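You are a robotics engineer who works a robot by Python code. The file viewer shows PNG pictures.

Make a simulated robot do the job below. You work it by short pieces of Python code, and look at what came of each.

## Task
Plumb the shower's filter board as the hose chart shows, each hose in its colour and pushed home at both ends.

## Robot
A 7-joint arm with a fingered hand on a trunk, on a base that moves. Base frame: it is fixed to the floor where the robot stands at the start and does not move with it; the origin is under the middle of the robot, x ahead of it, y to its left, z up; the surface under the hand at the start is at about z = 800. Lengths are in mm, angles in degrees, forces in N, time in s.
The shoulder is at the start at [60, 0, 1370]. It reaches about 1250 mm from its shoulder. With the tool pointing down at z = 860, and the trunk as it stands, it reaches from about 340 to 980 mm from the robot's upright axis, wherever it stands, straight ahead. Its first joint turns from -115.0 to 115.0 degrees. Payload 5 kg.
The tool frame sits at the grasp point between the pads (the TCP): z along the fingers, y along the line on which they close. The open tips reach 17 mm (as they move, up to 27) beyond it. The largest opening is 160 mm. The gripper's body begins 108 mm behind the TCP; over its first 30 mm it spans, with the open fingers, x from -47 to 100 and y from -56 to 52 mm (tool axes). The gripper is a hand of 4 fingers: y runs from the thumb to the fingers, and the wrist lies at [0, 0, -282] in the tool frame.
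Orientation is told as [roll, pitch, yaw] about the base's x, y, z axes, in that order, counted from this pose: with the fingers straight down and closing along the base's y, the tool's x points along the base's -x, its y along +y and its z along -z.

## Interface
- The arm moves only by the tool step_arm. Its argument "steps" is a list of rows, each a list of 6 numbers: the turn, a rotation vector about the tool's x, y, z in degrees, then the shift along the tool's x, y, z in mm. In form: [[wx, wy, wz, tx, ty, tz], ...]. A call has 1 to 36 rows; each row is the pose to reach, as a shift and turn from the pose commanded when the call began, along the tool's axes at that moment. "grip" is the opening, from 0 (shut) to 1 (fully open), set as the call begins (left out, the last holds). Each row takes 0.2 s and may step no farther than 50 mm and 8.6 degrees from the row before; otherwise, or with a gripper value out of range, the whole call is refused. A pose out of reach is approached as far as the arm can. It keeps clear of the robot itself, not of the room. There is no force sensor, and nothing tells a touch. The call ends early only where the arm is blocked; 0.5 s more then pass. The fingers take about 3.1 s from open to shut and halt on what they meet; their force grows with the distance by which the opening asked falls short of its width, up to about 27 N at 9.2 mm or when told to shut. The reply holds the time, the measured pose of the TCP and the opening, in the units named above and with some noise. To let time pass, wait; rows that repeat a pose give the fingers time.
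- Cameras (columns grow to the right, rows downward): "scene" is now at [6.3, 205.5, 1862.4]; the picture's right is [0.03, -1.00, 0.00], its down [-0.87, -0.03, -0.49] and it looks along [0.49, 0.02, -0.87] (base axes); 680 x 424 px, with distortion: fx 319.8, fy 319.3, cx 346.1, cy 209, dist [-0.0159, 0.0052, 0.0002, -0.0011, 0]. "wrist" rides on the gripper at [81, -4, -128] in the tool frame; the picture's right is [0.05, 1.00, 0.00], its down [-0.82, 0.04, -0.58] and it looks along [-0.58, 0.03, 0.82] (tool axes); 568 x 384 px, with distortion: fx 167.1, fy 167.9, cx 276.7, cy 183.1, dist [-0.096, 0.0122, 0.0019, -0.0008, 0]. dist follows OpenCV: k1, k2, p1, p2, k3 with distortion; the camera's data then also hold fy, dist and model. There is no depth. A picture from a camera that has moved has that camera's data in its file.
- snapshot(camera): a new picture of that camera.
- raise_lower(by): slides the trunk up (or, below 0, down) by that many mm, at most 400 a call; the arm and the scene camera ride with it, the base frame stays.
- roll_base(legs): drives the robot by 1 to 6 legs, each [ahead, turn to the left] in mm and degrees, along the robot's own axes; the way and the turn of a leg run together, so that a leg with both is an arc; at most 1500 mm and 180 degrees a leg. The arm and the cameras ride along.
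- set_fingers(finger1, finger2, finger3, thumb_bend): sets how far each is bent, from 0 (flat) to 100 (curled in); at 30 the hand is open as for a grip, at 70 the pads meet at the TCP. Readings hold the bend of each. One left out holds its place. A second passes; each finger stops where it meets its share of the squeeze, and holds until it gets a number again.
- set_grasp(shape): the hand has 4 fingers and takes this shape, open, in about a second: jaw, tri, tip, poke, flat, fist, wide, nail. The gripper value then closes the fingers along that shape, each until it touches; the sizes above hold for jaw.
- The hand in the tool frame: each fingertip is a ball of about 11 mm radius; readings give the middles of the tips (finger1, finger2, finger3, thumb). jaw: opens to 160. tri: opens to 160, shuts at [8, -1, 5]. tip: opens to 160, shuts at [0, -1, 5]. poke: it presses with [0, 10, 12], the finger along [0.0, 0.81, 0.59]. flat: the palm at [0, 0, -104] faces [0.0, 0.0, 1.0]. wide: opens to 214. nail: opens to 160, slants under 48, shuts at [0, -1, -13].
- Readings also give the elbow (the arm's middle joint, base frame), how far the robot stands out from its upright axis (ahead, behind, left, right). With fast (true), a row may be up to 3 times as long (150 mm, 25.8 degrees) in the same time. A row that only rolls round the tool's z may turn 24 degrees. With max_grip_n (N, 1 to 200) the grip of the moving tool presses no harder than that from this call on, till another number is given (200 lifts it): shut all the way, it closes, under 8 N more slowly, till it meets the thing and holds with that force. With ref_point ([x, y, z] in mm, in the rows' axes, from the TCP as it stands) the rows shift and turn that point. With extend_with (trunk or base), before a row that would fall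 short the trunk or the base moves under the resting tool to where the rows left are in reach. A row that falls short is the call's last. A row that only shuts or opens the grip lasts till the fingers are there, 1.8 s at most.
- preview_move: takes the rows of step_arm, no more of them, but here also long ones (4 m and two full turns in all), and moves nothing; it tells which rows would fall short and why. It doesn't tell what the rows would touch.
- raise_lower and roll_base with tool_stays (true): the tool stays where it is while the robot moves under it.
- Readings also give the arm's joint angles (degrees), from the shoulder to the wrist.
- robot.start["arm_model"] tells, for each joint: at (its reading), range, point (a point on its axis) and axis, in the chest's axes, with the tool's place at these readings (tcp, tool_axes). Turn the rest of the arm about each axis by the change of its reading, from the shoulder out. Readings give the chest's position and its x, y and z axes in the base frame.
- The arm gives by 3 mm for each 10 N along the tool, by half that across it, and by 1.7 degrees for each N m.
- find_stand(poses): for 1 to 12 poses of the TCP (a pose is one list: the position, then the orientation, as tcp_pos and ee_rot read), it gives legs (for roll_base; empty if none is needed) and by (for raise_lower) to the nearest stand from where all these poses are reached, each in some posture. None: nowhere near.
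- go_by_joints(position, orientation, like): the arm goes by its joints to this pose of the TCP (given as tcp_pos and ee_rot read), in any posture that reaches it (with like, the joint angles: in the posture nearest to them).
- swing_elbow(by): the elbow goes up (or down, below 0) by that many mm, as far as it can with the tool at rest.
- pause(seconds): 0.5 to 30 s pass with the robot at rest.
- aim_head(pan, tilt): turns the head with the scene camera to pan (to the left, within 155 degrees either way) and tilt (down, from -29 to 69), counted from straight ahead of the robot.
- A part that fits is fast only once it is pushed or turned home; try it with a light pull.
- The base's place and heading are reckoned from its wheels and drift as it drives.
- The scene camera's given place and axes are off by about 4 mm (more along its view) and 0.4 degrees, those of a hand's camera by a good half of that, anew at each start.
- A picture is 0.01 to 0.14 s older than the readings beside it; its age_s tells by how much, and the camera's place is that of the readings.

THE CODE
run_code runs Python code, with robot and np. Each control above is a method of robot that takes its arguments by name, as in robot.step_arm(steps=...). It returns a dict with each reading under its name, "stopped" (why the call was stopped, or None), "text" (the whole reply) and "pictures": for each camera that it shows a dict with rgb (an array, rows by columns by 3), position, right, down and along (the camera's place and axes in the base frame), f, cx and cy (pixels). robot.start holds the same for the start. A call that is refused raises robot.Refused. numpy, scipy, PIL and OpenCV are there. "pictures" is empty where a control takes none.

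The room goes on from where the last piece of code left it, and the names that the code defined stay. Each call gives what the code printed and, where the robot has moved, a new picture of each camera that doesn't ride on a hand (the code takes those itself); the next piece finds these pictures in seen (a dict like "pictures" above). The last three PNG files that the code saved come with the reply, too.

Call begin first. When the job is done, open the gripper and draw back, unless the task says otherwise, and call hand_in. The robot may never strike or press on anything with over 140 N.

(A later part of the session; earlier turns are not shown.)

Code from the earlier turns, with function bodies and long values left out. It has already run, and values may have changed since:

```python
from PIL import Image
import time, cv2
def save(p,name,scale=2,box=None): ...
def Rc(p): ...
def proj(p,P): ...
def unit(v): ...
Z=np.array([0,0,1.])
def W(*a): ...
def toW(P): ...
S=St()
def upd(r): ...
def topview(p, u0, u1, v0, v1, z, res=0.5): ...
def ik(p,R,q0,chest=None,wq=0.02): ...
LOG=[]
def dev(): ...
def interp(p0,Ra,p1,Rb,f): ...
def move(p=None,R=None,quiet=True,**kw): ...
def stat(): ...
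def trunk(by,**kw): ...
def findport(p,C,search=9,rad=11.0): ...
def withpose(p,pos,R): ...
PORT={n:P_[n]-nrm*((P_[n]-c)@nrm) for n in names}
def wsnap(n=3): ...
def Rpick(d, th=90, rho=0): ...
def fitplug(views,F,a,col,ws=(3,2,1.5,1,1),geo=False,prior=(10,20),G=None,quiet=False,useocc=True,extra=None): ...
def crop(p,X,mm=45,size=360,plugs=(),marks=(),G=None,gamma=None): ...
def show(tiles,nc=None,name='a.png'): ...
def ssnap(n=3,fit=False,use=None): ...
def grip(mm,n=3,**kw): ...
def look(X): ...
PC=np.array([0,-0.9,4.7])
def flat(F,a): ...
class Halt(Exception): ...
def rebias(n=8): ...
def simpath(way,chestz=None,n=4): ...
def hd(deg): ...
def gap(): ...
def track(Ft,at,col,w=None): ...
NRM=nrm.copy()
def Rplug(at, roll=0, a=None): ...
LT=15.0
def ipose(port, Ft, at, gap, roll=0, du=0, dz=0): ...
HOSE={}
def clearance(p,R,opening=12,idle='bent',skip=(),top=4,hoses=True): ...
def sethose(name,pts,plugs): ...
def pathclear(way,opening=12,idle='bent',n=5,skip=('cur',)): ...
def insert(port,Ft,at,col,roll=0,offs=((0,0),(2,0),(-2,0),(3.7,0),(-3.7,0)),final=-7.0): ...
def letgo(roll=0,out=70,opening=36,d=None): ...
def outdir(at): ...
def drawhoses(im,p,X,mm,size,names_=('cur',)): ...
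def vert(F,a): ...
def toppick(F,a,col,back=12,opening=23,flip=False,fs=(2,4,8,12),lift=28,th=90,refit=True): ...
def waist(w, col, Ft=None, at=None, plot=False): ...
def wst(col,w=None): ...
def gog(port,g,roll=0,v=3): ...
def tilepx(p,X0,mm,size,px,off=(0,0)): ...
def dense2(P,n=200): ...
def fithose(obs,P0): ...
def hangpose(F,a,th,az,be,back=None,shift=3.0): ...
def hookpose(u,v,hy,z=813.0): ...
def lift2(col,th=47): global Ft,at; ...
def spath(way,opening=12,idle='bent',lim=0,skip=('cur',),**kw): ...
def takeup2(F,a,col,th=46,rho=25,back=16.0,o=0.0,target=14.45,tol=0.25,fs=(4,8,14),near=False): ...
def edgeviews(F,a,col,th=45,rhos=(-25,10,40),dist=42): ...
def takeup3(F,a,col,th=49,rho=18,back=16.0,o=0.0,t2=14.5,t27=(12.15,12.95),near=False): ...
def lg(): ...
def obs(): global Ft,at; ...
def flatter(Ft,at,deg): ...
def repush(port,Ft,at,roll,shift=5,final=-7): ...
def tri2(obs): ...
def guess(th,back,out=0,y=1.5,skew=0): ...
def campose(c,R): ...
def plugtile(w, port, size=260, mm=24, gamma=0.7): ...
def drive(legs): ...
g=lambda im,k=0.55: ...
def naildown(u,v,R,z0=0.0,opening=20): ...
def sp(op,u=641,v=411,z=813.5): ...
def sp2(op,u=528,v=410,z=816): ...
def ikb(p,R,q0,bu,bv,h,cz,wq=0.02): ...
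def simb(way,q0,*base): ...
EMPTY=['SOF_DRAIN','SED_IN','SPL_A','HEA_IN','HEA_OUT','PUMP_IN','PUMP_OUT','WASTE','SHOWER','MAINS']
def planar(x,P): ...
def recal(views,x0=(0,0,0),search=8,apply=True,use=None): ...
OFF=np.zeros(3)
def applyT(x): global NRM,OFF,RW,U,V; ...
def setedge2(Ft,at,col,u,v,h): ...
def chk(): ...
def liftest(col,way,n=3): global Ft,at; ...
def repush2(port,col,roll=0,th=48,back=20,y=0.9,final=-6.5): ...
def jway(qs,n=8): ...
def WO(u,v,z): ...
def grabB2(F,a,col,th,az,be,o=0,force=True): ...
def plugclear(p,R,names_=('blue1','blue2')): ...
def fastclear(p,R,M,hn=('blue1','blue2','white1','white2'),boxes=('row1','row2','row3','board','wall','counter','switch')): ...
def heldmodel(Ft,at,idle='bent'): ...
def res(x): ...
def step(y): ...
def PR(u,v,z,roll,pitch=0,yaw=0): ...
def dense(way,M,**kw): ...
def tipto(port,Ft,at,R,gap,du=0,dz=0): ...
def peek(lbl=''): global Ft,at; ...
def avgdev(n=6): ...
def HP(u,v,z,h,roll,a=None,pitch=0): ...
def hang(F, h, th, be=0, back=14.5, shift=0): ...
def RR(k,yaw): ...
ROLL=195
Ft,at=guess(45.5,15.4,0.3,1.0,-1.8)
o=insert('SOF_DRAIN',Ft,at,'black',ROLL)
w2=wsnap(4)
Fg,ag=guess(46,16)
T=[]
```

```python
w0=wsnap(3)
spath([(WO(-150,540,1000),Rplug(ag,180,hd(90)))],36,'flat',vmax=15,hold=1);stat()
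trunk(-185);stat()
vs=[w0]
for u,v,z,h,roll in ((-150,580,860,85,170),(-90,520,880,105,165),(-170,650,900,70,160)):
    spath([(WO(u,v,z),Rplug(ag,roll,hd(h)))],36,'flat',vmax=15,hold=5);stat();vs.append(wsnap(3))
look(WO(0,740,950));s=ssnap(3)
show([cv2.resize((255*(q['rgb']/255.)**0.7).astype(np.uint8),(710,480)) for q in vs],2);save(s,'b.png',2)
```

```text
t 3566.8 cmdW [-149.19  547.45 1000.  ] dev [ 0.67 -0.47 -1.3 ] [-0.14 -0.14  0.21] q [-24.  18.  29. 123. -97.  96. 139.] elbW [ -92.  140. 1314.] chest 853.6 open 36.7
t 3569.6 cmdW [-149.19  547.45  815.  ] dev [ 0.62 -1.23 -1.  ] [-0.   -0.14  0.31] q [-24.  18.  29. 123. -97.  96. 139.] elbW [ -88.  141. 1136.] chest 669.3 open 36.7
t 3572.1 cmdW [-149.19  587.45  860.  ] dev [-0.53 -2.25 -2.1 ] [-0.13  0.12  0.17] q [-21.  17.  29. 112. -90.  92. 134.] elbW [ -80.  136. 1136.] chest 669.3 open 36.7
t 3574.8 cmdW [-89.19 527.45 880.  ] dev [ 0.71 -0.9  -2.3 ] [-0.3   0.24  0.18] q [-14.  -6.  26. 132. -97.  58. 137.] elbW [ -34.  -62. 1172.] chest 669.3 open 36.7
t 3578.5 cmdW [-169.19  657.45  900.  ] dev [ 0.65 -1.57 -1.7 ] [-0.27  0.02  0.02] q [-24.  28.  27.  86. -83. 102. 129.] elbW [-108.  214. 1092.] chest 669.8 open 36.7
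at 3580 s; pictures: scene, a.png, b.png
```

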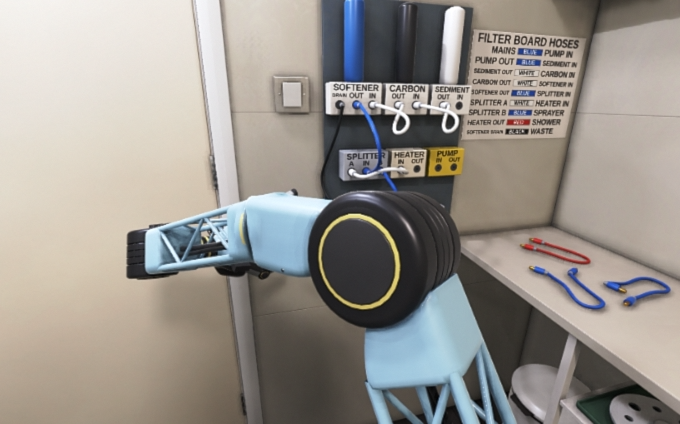

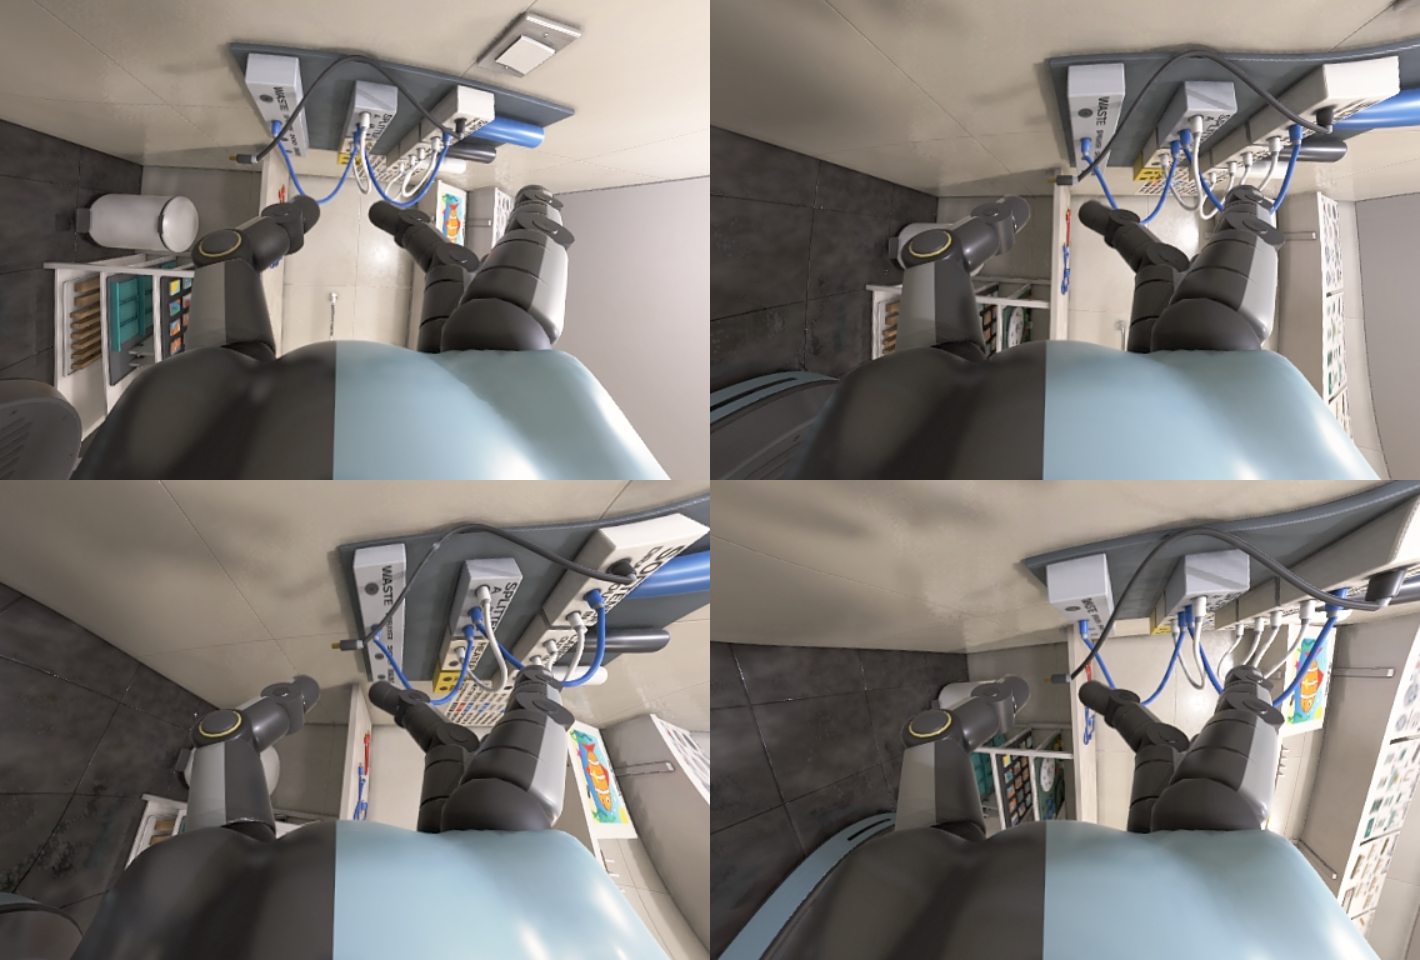

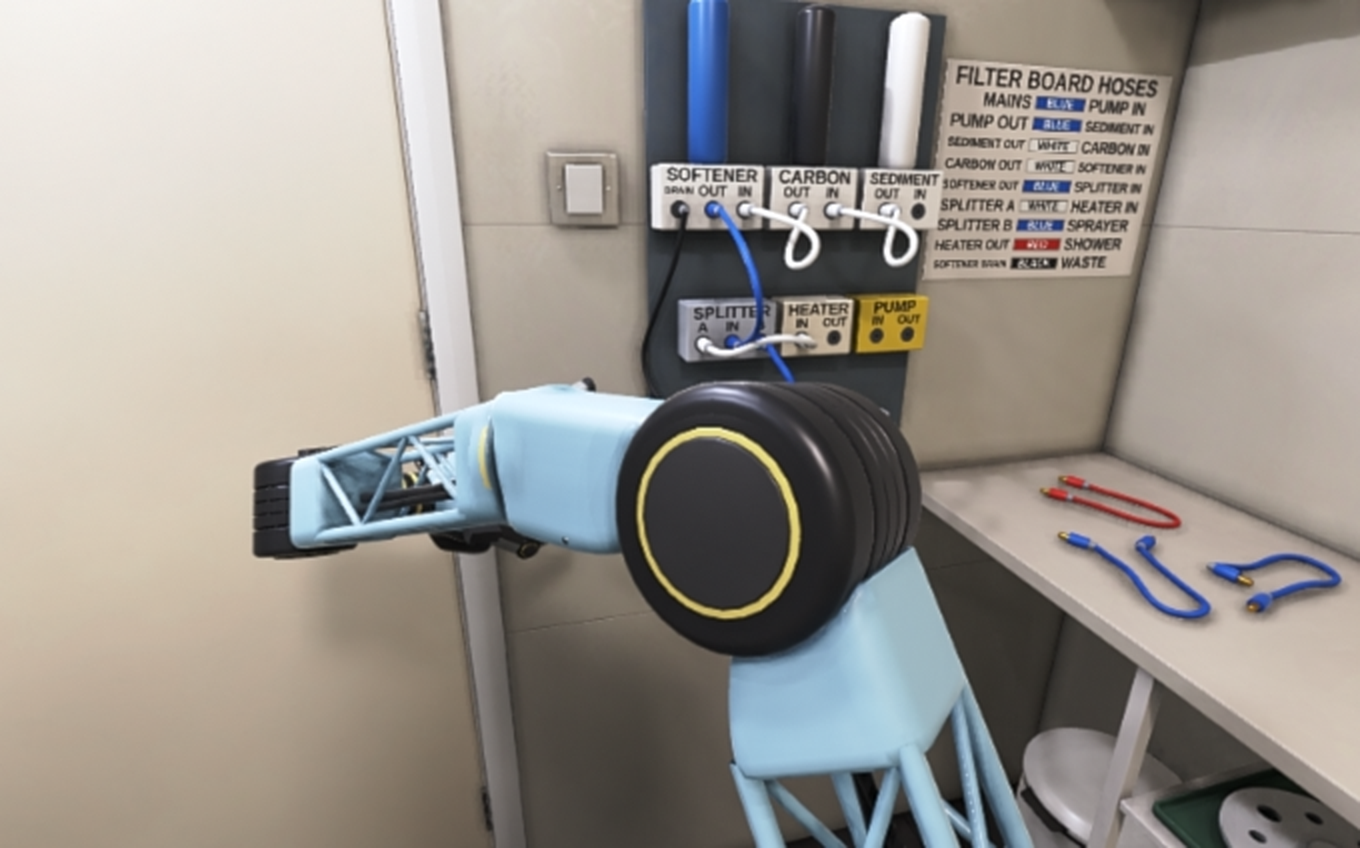

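```python
px=[(244,159),(355,180),(351,165),(350,198)]
C=tri2([(q,np.array(u)/1.25) for q,u in zip(vs,px)]);print(toW(C).round(1),[np.round(proj(q,C)*1.25-np.array(u),1) for q,u in zip(vs,px)])
Fk,ak=fitplug(vs[1:],C-11*Z,-Z,'black',extra=vert,ws=(3,2,1.5,1,1))
hp=[[(461,134),(425,108),(390,78),(362,59),(335,65),(305,100),(280,137),(258,158)],[(620,128),(570,110),(525,75),(490,55),(455,65),(425,110),(400,155),(370,180)],[(630,100),(570,85),(510,58),(470,44),(435,65),(405,110),(385,143),(363,164)],[(672,125),(620,115),(560,82),(500,50),(460,65),(420,120),(390,170),(360,197)]]
A0=PORT['SOF_DRAIN']-NRM*31;B0=Fk+Z*31
P0=[A0]+[WO(*x) for x in((-30,750,1160),(-50,790,1090),(-55,800,1040),(-30,770,970),(0,720,900))]+[B0]
P=fithose([(q,np.array(h)/1.25) for q,h in zip(vs,hp)],P0);print((toW(P)-OFF).round())
sethose('cur',P,[(PORT['SOF_DRAIN'],NRM),(Fk,ak)])
show([drawhoses(crop(q,Fk+Z*60,130,350,[(Fk,ak)],gamma=0.6),q,Fk+Z*60,130,350) for q in vs])
```

```text
[  8.7 662.9 852. ] [array([ 2.8, -0.6]), array([0.2, 0.3]), array([-2.5, -0.3]), array([-0.6,  0.8])]
plug F [  9.55 663.99 839.37] a [0.005, -0.0, -1.0] [(65, 0.14), (65, 0.17), (60, 0.17)] sd [0.27 0.09 0.23 0.34 0.7 ]
hose rms 1.56 len 451.0
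[[ -22.  724. 1221.]
 [ -31.  746. 1159.]
 [ -41.  780. 1100.]
 [ -63.  802. 1024.]
 [ -49.  739.  953.]
 [ -16.  681.  912.]
 [   9.  657.  870.]]
at 3580 s; pictures: a.png
```

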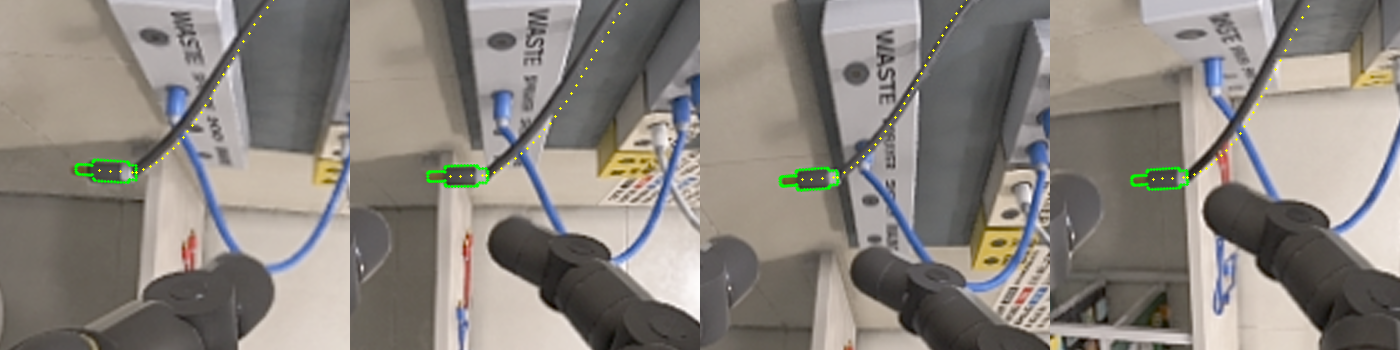

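```python
for h in (20,35,50,65,80):
    p,R=hang(Fk,h,44,0,15.5);print(h,clearance(p,R,30,'both',top=5),ik(p,R,np.array([-10,10,20,110,-40,50,40.]))[0].round())
Fg,ag=guess(44,15.5,0,1)
for roll in (195,210,225):
    p,R=ipose('WASTE',Fg,ag,-1,roll);print(roll,clearance(p,R,top=4,skip=('cur',)),ik(p,R,S.q)[0].round())
print([toW(l[2]-l[0]).round(1) for l in LOG[-6:]])
x=recal(vs,search=7,apply=False)
```

```text
20 [('f3/row3', -33), ('f3/cur', -11), ('th/cur', 5), ('f2/cur', 7), ('f1/row3', 7)] [ -8.  19.  19.  85. -51.  80.   9.]
35 [('f3/row3', -6), ('f3/cur', 1), ('th/cur', 5), ('f2/cur', 7), ('f3/board', 28)] [ -5.  13.  20.  93. -51.  66.  -1.]
50 [('th/cur', 5), ('f2/cur', 7), ('f3/row3', 9), ('f3/cur', 14), ('th/blue2', 36)] [ -1.   8.  20. 100. -48.  52. -15.]
65 [('th/cur', 5), ('f2/cur', 7), ('th/blue2', 20), ('f3/cur', 27), ('f3/row3', 32)] [  4.   4.  19. 104. -38.  39. -35.]
80 [('th/cur', 5), ('th/blue2', 6), ('f2/cur', 7), ('palm/blue2', 32), ('f3/cur', 38)] [  9.   2.  19. 107. -18.  29. -67.]
195 [('th/row3', 1), ('f2/row3', 2), ('f1/row3', 18), ('f1/board', 30)] [  -5.   26.   25.  108. -124.   85.  123.]
210 [('th/row3', 1), ('f2/row3', 2), ('f1/row3', 20), ('f1/board', 32)] [  -5.   29.   24.  111. -135.   92.  117.]
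225 [('th/row3', 1), ('f2/row3', 2), ('f1/row3', 30), ('f3/row3', 36)] [  -3.   32.   22.  113. -147.   98.  110.]
[array([-0.7, -1.1, -2.3]), array([ 0.1, -0.6, -0.5]), array([ 0.7, -0.5, -1.3]), array([-0.5, -2.3, -2.1]), array([ 0.7, -0.9, -2.3]), array([ 0.7, -1.6, -1.7])]
recal [ 2.71 -0.32  0.01] n [1, 1, 7, 1] rms 0.06 sd [2.18 1.3  0.24]
[[ 0.47 -0.24  0.01  0.05  0.1   0.08]
 [-0.25  0.07  0.08 -0.02 -0.05 -0.02]
 [-0.42  0.18  0.11 -0.07 -0.24 -0.17]
 [-0.93  0.05  0.07 -0.02 -0.16 -0.05]]
at 3580 s; pictures: none, as the robot has not moved
```

```python
def grabH(F,col,h,th=44,be=0,back=15.5,offs=((-25,55,25),(-25,-50,25),(-30,0,0)),shift=-0.8,bias=0.5,boxes=None):
    # hanging plug, hand along heading h; offs=(along,left,up)
    p,R=hang(F,h,th,be,back,shift);vs=[]
    for x,y,z in offs:
        spath([(p+hd(h)*x+hd(h+90)*y+Z*z,R)],34,'flat',vmax=12,wmax=5,hold=5,lim=4);vs.append(wsnap(4))
    F1,a1=fitplug(vs,F,-Z,col,extra=vert,ws=(4,3,2,1.5,1,1))
    T=[crop(q,F1-14*a1,40,250,[(F1,a1)],gamma=0.55) for q in vs];show(T)
    if np.linalg.norm(F1-F)>7: raise Halt('plug not where expected')
    p,R=hang(F1+hd(h)*bias,h,th,be,back,shift)
    grip(30,2,max_grip_n=200);move(p-hd(h)*20,R,vmax=8,hold=0);move(p,R,vmax=4,hold=5)
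    w=wsnap(4);Fx,ax=fitplug([w],F1,a1,col,prior=(1.5,5),quiet=True);print('moved',toW(Fx-F1),'dev',toW(dev()[0]))
    T.append(crop(w,F1-14*a1,40,250,[(F1,a1)],[S.cp+S.cR@PC],gamma=0.55));show(T)
    if np.linalg.norm(Fx-F1)>4: raise Halt('plug moved')
    for mm in (24,20,17): grip(mm,3)
    grip(0,8,max_grip_n=2);lg();T.append(crop(wsnap(4),S.cp+S.cR@PC,25,250,gamma=0.5));show(T)
    if gap()<9: raise Halt('missed')
    for f in (4,8,13,20,27): grip(0,4,max_grip_n=f);lg();chk()
    w=wsnap(4);T.append(crop(w,S.cp+S.cR@PC,25,250,gamma=0.5));show(T)
    Fq,aq=guess(th,back,0,0.8);Ft,at,t=track(Fq,aq,col,w);print('back',(Ft-PC)@at,'out',(Ft-PC)@outdir(at))
    return Ft,at
p,R=hang(Fk,58,44,0,15.5)
way=[(WO(-130,570,900),Rplug(ag,150,hd(85))),(p-hd(58)*80+Z*25,R)]
print(pathclear(way,36,'flat',skip=()))
for x,y,z in ((-35,45,10),(-35,-40,0),(-30,0,0)): print(clearance(p+hd(58)*x+hd(148)*y+Z*z,R,34,'flat',top=2))
spath(way,36,'flat',vmax=15,wmax=5,hold=0);stat()
Ft,at=grabH(Fk,'black',58,offs=((-45,40,0),(-40,-45,0),(-30,0,0)));stat()
```

```text
('th/cur', 67)
[('th/cur', 19), ('f2/cur', 58)]
[('f2/cur', 17), ('f3/cur', 40)]
[('th/cur', 20), ('f2/cur', 21)]
t 3586.6 cmdW [-35.33 593.85 883.26] dev [ 0.95 -0.14 -1.36] [-0.13  0.17  0.18] q [ -7.  -2.  15. 108. -41.  49. -23.] elbW [ -28.  -14. 1169.] chest 669.8 open 36.7
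plug F [  9.34 663.32 838.2 ] a [-0.002, -0.005, -1.0] [(14, 0.14), (20, 0.21), (65, 0.17)] sd [0.57 0.49 0.29 0.48 0.63]
moved [-2.06 -2.94  1.64] dev [ 0.09 -0.03 -2.58]
14.3 14.8 ; 13.5 13.8 ; 13.4 13.2 ; 12.6 12.5 ; 12.6 11.8 ; 12.3 11.8 ; t 3609.2 F [11.3 -0.3 14.5] th 44.8 skew -2.7 tip [275.4 141.6] rear [275.8 187.5] gap 11.8
back 14.88091429226329 out -1.153498763040639
t 3609.2 cmdW [  7.79 661.03 857.08] dev [ 0.09 -0.03 -2.58] [-0.09  0.23  0.05] q [ -5.   6.  13. 103. -42.  44. -25.] elbW [ -22.   50. 1162.] chest 669.8 open 12.3
at 3609 s; pictures: scene, a.png
```

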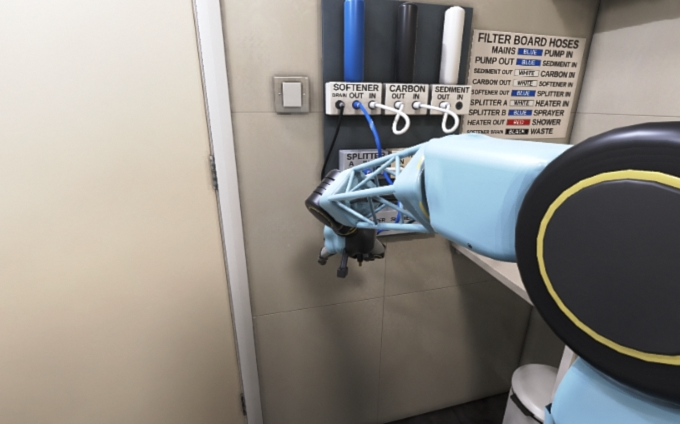

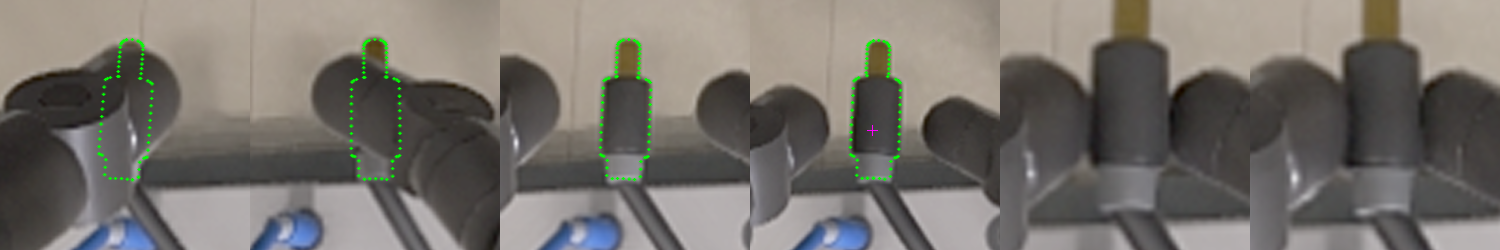

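```python
grip(0,3,max_grip_n=8);grip(26,6,max_grip_n=200);move(S.cp-hd(58)*2.0+Z*0.5,None,vmax=2,hold=15)
T=[crop(wsnap(2),S.cp+S.cR@PC,25,300,gamma=0.5)]
for mm in (21,17): grip(mm,3)
grip(0,8,max_grip_n=2);lg();T.append(crop(wsnap(4),S.cp+S.cR@PC,25,300,gamma=0.5));show(T)
if gap()<9: raise Halt('missed')
for f in (4,8,13,20,27): grip(0,4,max_grip_n=f);lg();chk()
w=wsnap(4);T.append(crop(w,S.cp+S.cR@PC,25,300,gamma=0.5));show(T)
Fq,aq=guess(44,15.5,0,0.8);Ft,at,t=track(Fq,aq,'black',w);print('back',(Ft-PC)@at,'out',(Ft-PC)@outdir(at))
```

```text
14.1 15.4 ; 13.1 15.4 ; 13.7 14.2 ; 12.2 11.4 ; 12.5 11.4 ; 12.1 10.4 ; t 3624.8 F [11.4 -1.1 16.3] th 43.5 skew -2.7 tip [274.6 140.9] rear [275.  186.1] gap 10.4
back 16.302783170870516 out -0.2683603753880528
at 3625 s; pictures: scene, a.png
```

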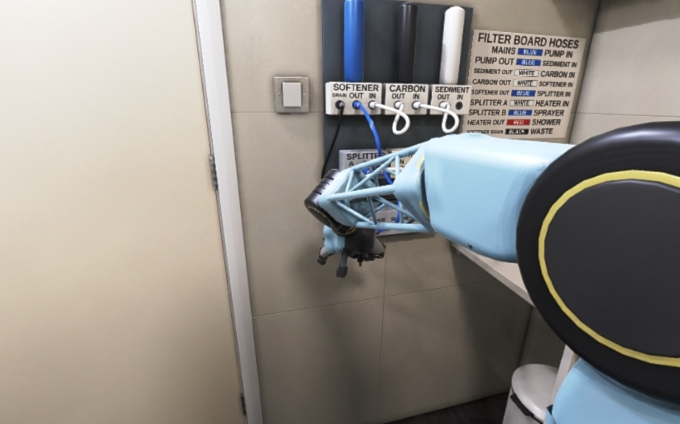

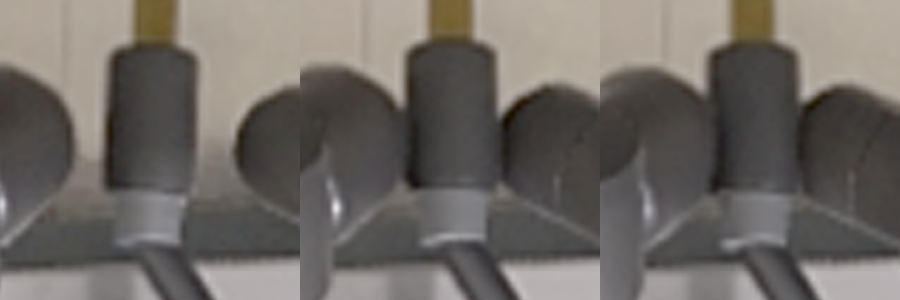

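```python
Ft,at=guess(44,16.3,-0.5,-0.2,-2.7);ROLL=215
way=[ipose('WASTE',Ft,at,95,ROLL),ipose('WASTE',Ft,at,50,ROLL)]
print(dense(way,heldmodel(Ft,at),hn=('blue1','blue2','white3')));simpath(way)
T=[]
p0,Ra_=S.cp.copy(),S.cR.copy()
for f in (0.5,1):
    spath([interp(p0,Ra_,*way[0],f)],vmax=8,wmax=4,hold=2);chk();w=wsnap(2);track(Ft,at,'black',w);T.append(cv2.resize((255*(w['rgb']/255.)**0.7).astype(np.uint8),(710,480)))
spath(way[1:],vmax=6,hold=4);chk();w=wsnap(4);track(Ft,at,'black',w);T.append(cv2.resize((255*(w['rgb']/255.)**0.7).astype(np.uint8),(710,480)))
s=ssnap(3);T.append(cv2.resize(crop(s,WO(-20,720,980),250,710),(710,710))[115:595]);show(T,2);stat()
```

```text
[[43. 26.]
 [61. 34.]]
[-11. 648. 879.] [ -14.   22.   13.  126. -135.   97.  125.] 0.0 elb [ -47.  180. 1118.] wr [-166.  446.  759.]
[-11. 693. 880.] [ -13.   25.   13.  119. -136.   95.  123.] 0.0 elb [ -46.  207. 1104.] wr [-166.  491.  759.]
t 3628.1 F [11.3 -1.  16. ] th 42.1 skew -2.9 tip [274.6 141.3] rear [275.3 186.3] gap 10.9
t 3631.5 F [10.8 -1.1 17.2] th 42.8 skew -2.7 tip [274.5 141.3] rear [274.9 186.1] gap 10.9
t 3634.8 F [11.  -1.  17.3] th 45.7 skew -3.0 tip [274.6 140.7] rear [275.2 186. ] gap 10.9
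t 3634.8 cmdW [-10.84 693.34 879.53] dev [ 0.77  0.75 -1.13] [-0.19  0.   -0.12] q [ -12.   25.   15.  120. -137.   96.  123.] elbW [ -42.  208. 1104.] chest 668.6 open 12.0
at 3635 s; pictures: scene, a.png
```

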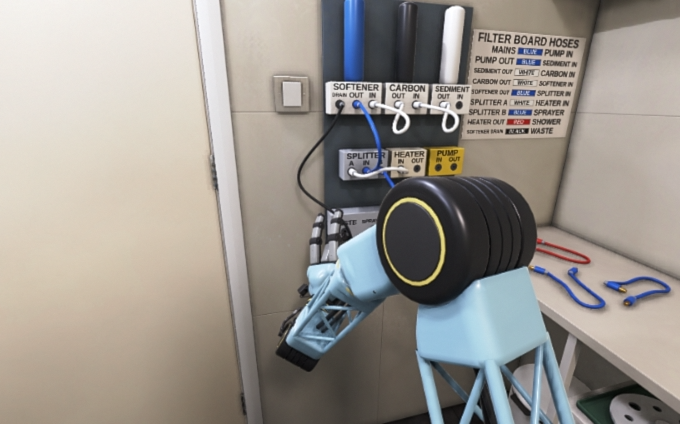

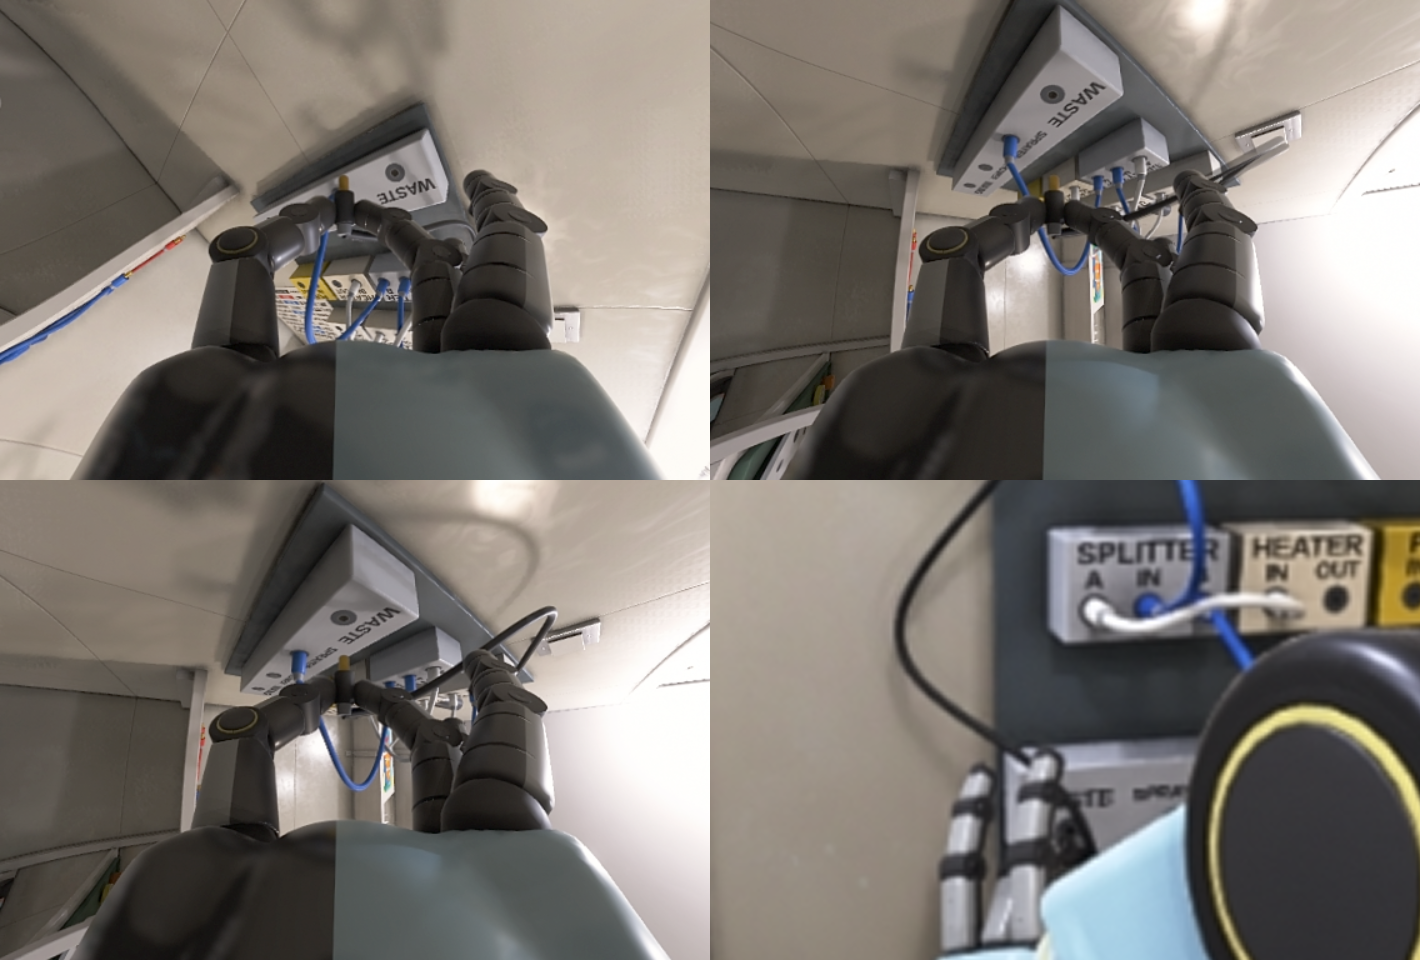

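```python
def portoff(w,port):
    f=findport(w,PORT[port],search=6,rad=11.4)
    if f is None: return None
    print(port,toW(f['X']-PORT[port]).round(1),'rms %.2f ell %.2f rad %.1f'%(f['rms'],f['ell'],f['rad']),'view',toW(unit(PORT[port]-w['position'])).round(2));return f
ws_=[w]
Ft,at=guess(44.5,16.4,-0.3,-0.1,-2.8)
p,R=ipose('WASTE',Ft,at,LT+7,ROLL);spath([(p,R)],vmax=5,hold=4);chk()
w=wsnap(5);F_,a_,t=track(Ft,at,'black',w);ws_.append(w)
for q in ws_+vs[1:]: portoff(q,'WASTE')
Fw=S.cp+S.cR@Ft;aw=S.cR@at
show([crop(w,Fw,40,600,[(Fw,aw)],[PORT['WASTE']],gamma=0.6)]);stat()
```

```text
t 3637.4 F [11.4 -1.2 16.2] th 43.7 skew -2.6 tip [274.5 140.9] rear [274.9 186.2] gap 10.9
WASTE [ 1.5 -0.   2.3] rms 0.11 ell 0.15 rad 11.1 view [0.66 0.57 0.49]
WASTE [ 2.1 -0.   1.6] rms 0.35 ell 0.20 rad 11.1 view [0.72 0.45 0.53]
WASTE [1.2 0.  0.6] rms 0.09 ell 0.40 rad 11.3 view [ 0.83  0.55 -0.01]
WASTE [1.5 0.  2.5] rms 0.16 ell 0.15 rad 11.3 view [ 0.57  0.81 -0.09]
WASTE [0.7 0.  2.3] rms 0.16 ell 0.66 rad 11.6 view [ 0.94  0.27 -0.21]
t 3637.4 cmdW [-10.96 721.27 879.41] dev [-1.26 -0.87 -1.41] [-0.49  0.05  0.23] q [ -12.   27.   14.  116. -138.   94.  122.] elbW [ -42.  225. 1093.] chest 668.6 open 12.0
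at 3638 s; pictures: scene, a.png
```

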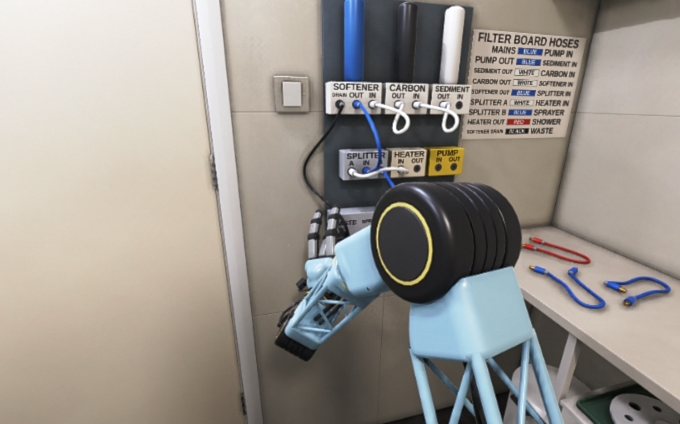

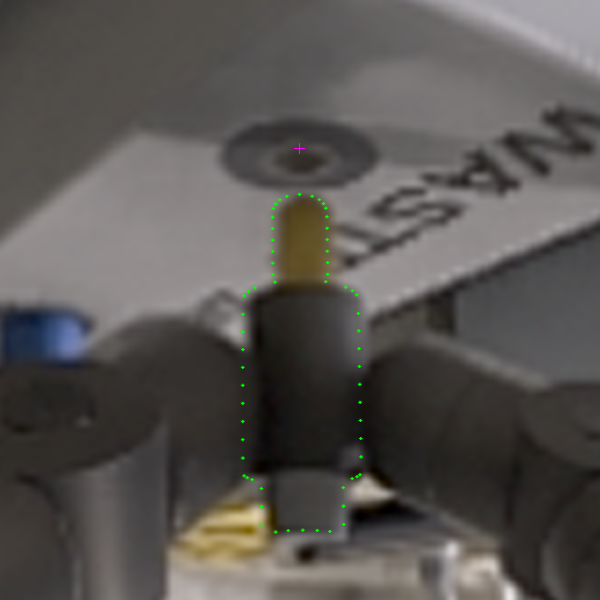

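```python
PORT['WASTE']=PORT['WASTE']+W(1.4,0,1.7)
o=insert('WASTE',Ft,at,'black',ROLL);stat()
T=repush2('WASTE','black',roll=ROLL,th=48,y=0.5)
letgo(ROLL,out=72);stat()
w2=wsnap(4)
show(T+[plugtile(w2,n,300) for n in ('WASTE','SPRAYER')]);save(w2,'b.png',2)
```

```text
try (0, 0) [ 1.1 -0.1 -0.1]
lag [0.  1.6 3.1 1.2 3.6 4.9 6.2] rot [-0.44 -0.16 -0.49] open 12.1
pull lag -2.0
t 3649.4 cmdW [ -9.56 744.07 881.18] dev [ 1.28 -1.36 -0.78] [-0.31 -0.16  0.25] q [ -12.   29.   14.  112. -138.   93.  121.] elbW [ -43.  236. 1083.] chest 668.9 open 11.6
('th/row3', 2) [('th/row3', 7), ('f2/row3', 8), ('f1/row3', 21)]
open [15.8, 13.4, 12.3, 12.3, 11.8]
waist 15.3 lag [1.6, 2.4, 3.4, 4.1] pull -2.6 11.9
t 3672.1 cmdW [-56.91 691.83 847.33] dev [-0.55 -0.61 -2.43] [-0.17 -0.23  0.28] q [ -17.   31.   15.  116. -130.  102.  120.] elbW [ -70.  246. 1078.] chest 667.3 open 36.2
at 3672 s; pictures: scene, a.png, b.png
```

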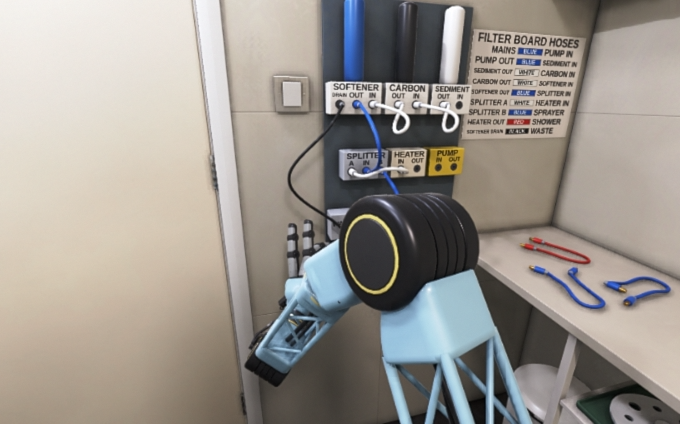

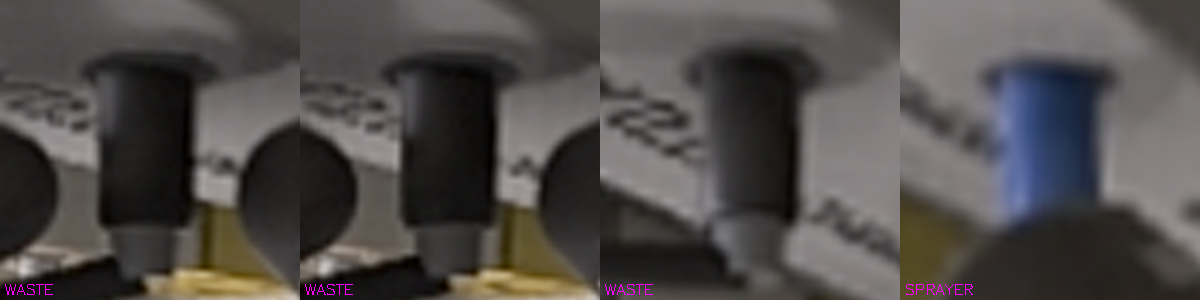

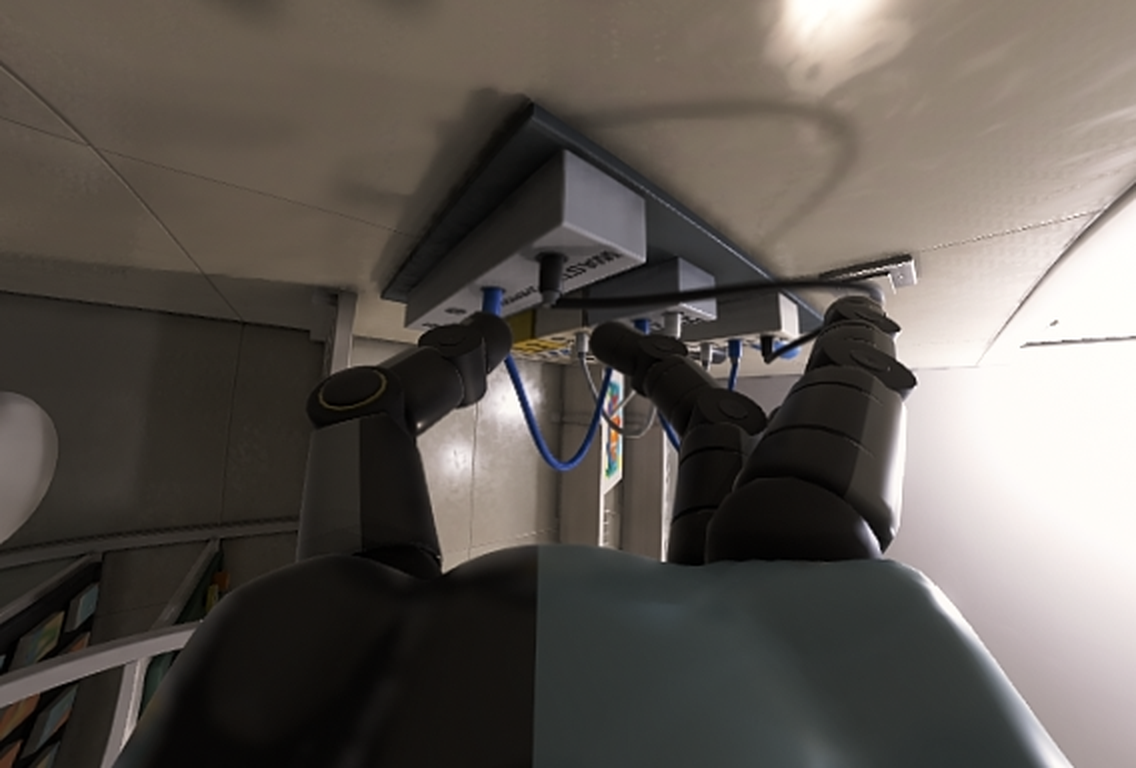

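```python
PORT['WASTE']=PORT['WASTE']-W(1.4,0,1.7)
EMPTY[:]=[n for n in EMPTY if n!='WASTE'];HOSE.pop('cur',None)
spath([(WO(-80,590,840),None)],36,'flat',vmax=12,hold=0);stat()
way=[(WO(-30,520,860),Rplug(ag,170,hd(85))),(WO(60,480,880),hang(Fk,30,44)[1]),(WO(150,420,900),Rpick(hd(150)))];simpath(way);print(pathclear(way,36,'flat'))
for p,R in way: spath([(p,R)],36,'flat',vmax=25,wmax=7,hold=0);stat()
trunk(280);stat();drive([[0,-30]]);stat()
look(W(450,600,950));s=ssnap(4);save(s,'a.png',2)
x0=recal([s],search=16,apply=False)
```

```text
t 3675.3 cmdW [-79.19 597.45 840.  ] dev [ 0.28 -1.24 -2.  ] [-0.17 -0.23  0.28] q [ -22.   26.   16.  127. -123.  109.  124.] elbW [ -90.  206. 1103.] chest 669.2 open 36.2
[-29. 527. 860.] [-22.   3.  17. 128. -92.  78. 138.] 0.0 elb [ -44.   22. 1166.] wr [-239.  342.  894.]
[ 61. 487. 880.] [ -6.  -7.  13. 113. -45.  65.  -2.] 0.0 elb [ -25.  -57. 1170.] wr [-109.  389. 1083.]
[151. 427. 900.] [21. -1.  9. 95.  0. 86. 10.] 0.0 elb [  -5.   -8. 1169.] wr [ 151.  427. 1182.]
('f3/blue2', 16)
t 3677.5 cmdW [-29.19 527.45 860.  ] dev [-0.   -0.15 -1.2 ] [0.08 0.09 0.15] q [-15.   3.  24. 129. -93.  78. 138.] elbW [ -42.   23. 1165.] chest 669.2 open 36.2
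t 3681.7 cmdW [ 60.81 487.45 880.  ] dev [ 0.44  0.53 -0.9 ] [-0.05  0.09  0.21] q [-23.  -7.  -3. 113. -47.  66.  -1.] elbW [ -11.  -54. 1168.] chest 670.3 open 36.2
t 3684.8 cmdW [150.81 427.45 900.  ] dev [-0.97 -0.37 -0.3 ] [-0.15 -0.26  0.31] q [ -8.  -1. -19.  95.  -1.  86.  11.] elbW [  -0.   -5. 1171.] chest 670.3 open 36.2
t 3688.6 cmdW [ 150.81  427.45 1180.  ] dev [-0.33 -0.67 -2.3 ] [-0.15 -0.26  0.31] q [ -9.  -1. -20.  95.  -1.  86.  11.] elbW [  -2.   -8. 1446.] chest 948.4 open 36.2
base [ -24.4 -101.1] 52.6 []
t 3690.6 cmdW [ 394.97  265.59 1178.3 ] dev [0. 0. 0.] [0. 0. 0.] q [ -9.  -1. -20.  95.  -0.  86.  11.] elbW [  43.  -32. 1447.] chest 948.4 open 36.2
recal [ 4.81 -1.79 -0.17] n [5] rms 0.03 sd [4.12 3.58 0.38]
[[-0.    0.1   0.07  0.03  0.04 -0.06]]
at 3692 s; pictures: scene, a.png
```

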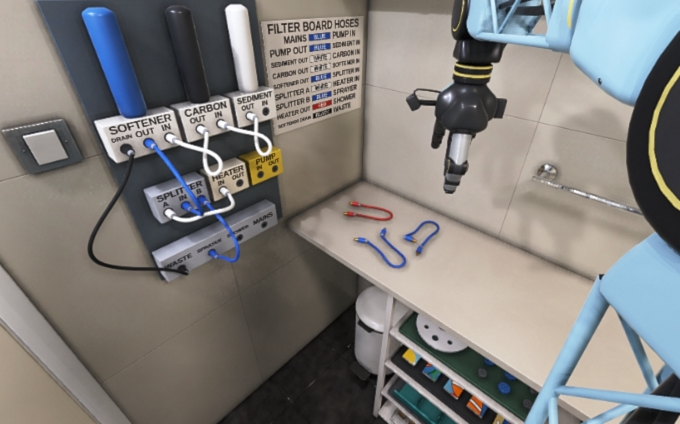

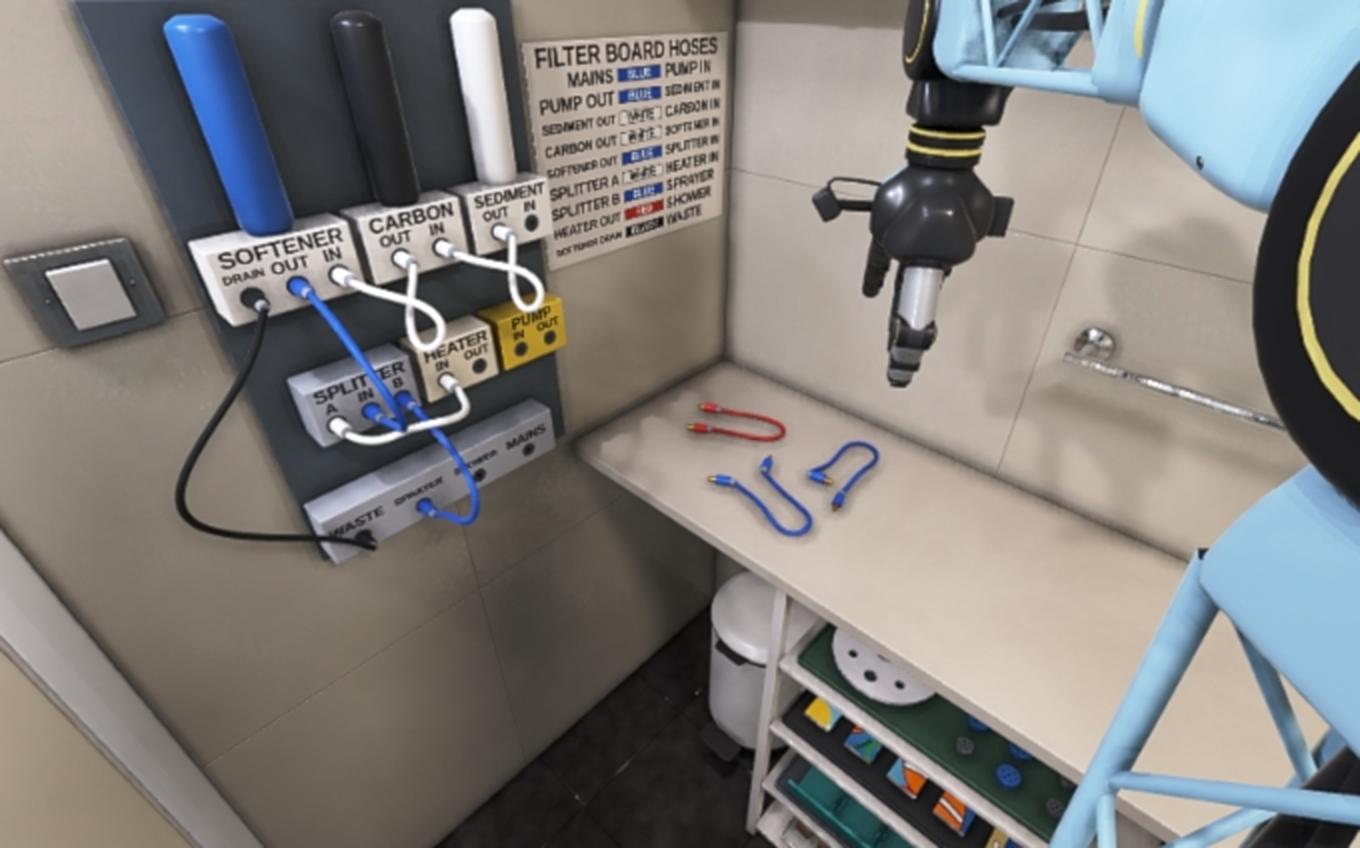

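```python
applyT(x0);LOG.clear();s0=s
Fg,ag=guess(40,16);vs=[]
way=[(WO(400,480,1100),Rplug(ag,50,hd(100))),(WO(330,620,1060),Rplug(ag,20)),(WO(310,640,950),Rplug(ag,25)),(WO(370,660,1180),Rplug(ag,15))]
simpath(way);print(pathclear(way,36,'flat'))
for i,(p,R) in enumerate(way):
    spath([(p,R)],36,'flat',vmax=25,wmax=7,hold=4 if i else 0,lim=15);stat()
    if i: vs.append(wsnap(4))
d=rebias(4);vs=[withpose(v,v['position']+d,Rc(v)) for v in vs]
x=recal(vs+[s0],search=8)
spath([(WO(480,560,1100),Rplug(ag,60,hd(100))),(WO(560,560,980),Rpick(hd(60)))],36,'flat',vmax=25,wmax=7,hold=4,lim=15);stat()
w=wsnap(3);Image.fromarray(topview(w,350,800,300,820,804,0.55)).save('a.png')
```

```text
OFF [5.94 7.4  0.  ]
[ 406.  487. 1100.] [  3.  21. -20.  96.  66.  88.  19.] 0.0 elb [ 170.  100. 1399.] wr [ 558.  295. 1239.]
[ 336.  627. 1060.] [ -6.  31. -19.  97.  89.  86.  38.] 0.0 elb [ 181.  181. 1358.] wr [ 506.  411. 1121.]
[316. 647. 950.] [ -8.  37. -18. 101.  92.  82.  26.] 0.0 elb [ 191.  226. 1324.] wr [ 480.  431. 1026.]
[ 376.  667. 1180.] [ -4.  32. -19.  81.  90.  90.  57.] 0.0 elb [ 194.  184. 1350.] wr [ 551.  451. 1226.]
('f3/counter', 25)
t 3695.5 cmdW [ 405.94  487.4  1100.  ] dev [-1.63 -0.56  1.1 ] [-0.13  0.03  0.11] q [  4.  21. -20.  96.  66.  88.  20.] elbW [ 168.  100. 1395.] chest 948.4 open 36.2
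t 3698.1 cmdW [ 335.94  627.4  1060.  ] dev [-0.22  0.24  0.5 ] [-0.06 -0.04  0.13] q [ -1.  30. -12.  97.  87.  83.  39.] elbW [ 192.  166. 1362.] chest 948.2 open 36.2
t 3700.4 cmdW [315.94 647.4  950.  ] dev [-0.47 -1.01  1.  ] [0.23 0.09 0.31] q [ -3.  36. -12. 101.  89.  78.  25.] elbW [ 211.  207. 1327.] chest 948.1 open 36.2
t 3703.7 cmdW [ 375.94  667.4  1180.  ] dev [-1.02 -1.01  0.9 ] [ 0.12 -0.09  0.03] q [  1.  31. -12.  81.  88.  87.  57.] elbW [ 203.  169. 1354.] chest 948.2 open 36.2
rebias [-0.88 -0.63  0.95]
recal [-3.48  2.83 -0.23] n [5, 5, 3, 5] rms 0.05 sd [1.23 1.27 0.12]
[[-0.73 -0.23 -0.43  0.02  0.07 -0.1 ]
 [-0.   -0.19 -0.16  0.02 -0.07 -0.16]
 [-0.39  0.32  0.1   0.04  0.02 -0.26]
 [-0.42  0.16 -0.18  0.01 -0.   -0.05]]
OFF [1.7  8.86 0.  ]
t 3708.2 cmdW [561.7  568.86 980.  ] dev [-0.4   0.12 -1.1 ] [-0.05 -0.09  0.01] q [-15.  47. -40.  57.  28.  85.  64.] elbW [ 186.  293. 1266.] chest 948.8 open 36.2
at 3708 s; pictures: scene, a.png
```

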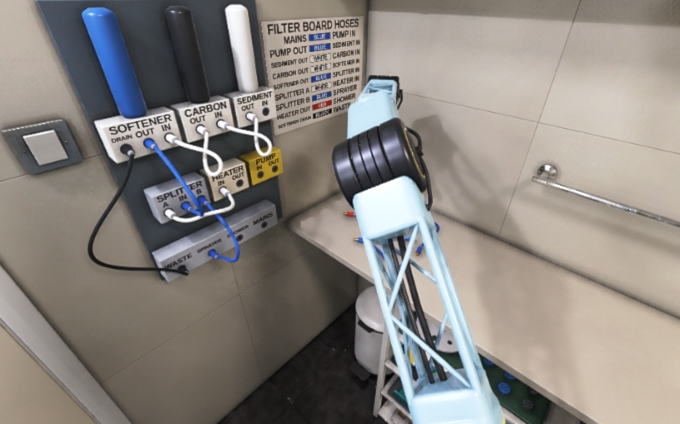

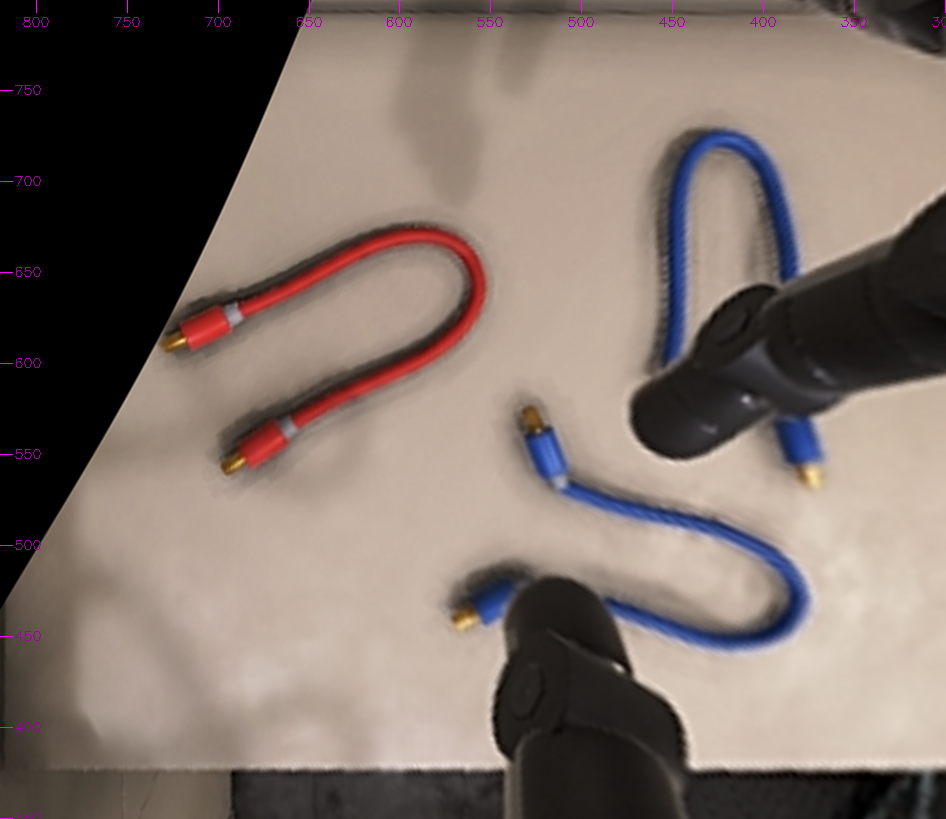

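```python
F,a=fitplug([w],W(550,682,808),hd(122),'red',extra=flat,ws=(5,3,2,1,1))
Rr=Rpick(a);simpath([(W(553,672,900),Rr),(W(553,672,814),Rr),(W(342,660,830),Rpick(hd(145)))])
print(clearance(W(553,672,850),Rr,70,'flat',top=3))
Ft,at,t=toppick(F,a,'red');stat()
look(W(480,650,830));s=ssnap(2);show([t,crop(s,S.cp,150,300),cv2.resize(wsnap(1)['rgb'],(444,300))[:,72:372]])
```

```text
plug F [549.75 684.85 806.73] a [-0.559, 0.828, 0.043] [(66, 0.2)] sd [0.12 0.15 0.33 0.53 2.43]
[553. 672. 900.] [-13.  60. -38.  39.  33.  87.   8.] 0.0 elb [ 228.  341. 1168.] wr [ 556.  667. 1182.]
[553. 672. 814.] [-15.  62. -37.  47.  35.  79.   5.] 0.0 elb [ 219.  355. 1150.] wr [ 556.  667. 1096.]
[342. 660. 830.] [-35.  46. -37.  77.  29.  66.  -8.] 0.0 elb [  59.  329. 1268.] wr [ 342.  660. 1112.]
[('f2/counter', 32), ('th/counter', 32), ('f1/wall', 43)]
plug F [549.53 683.44 806.64] a [-0.56, 0.827, 0.041] [(62, 0.18)] sd [0.09 0.21 0.44 0.49 1.39]
dev [-0.81  0.81  1.3 ]
open [13.4, 12.7, 12.7]
t 3726.1 F [12.8 -0.5 10.3] th 101.5 skew 0.5 tip [276.3 143.1] rear [273.7 179.2] gap 12.0
t 3726.1 cmdW [556.99 674.01 846.  ] dev [-0.49  0.5   0.  ] [-0.17 -0.11 -0.2 ] q [-10.  60. -26.  43.  22.  81.  11.] elbW [ 240.  338. 1162.] chest 949.0 open 12.3
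at 3727 s; pictures: scene, a.png
```

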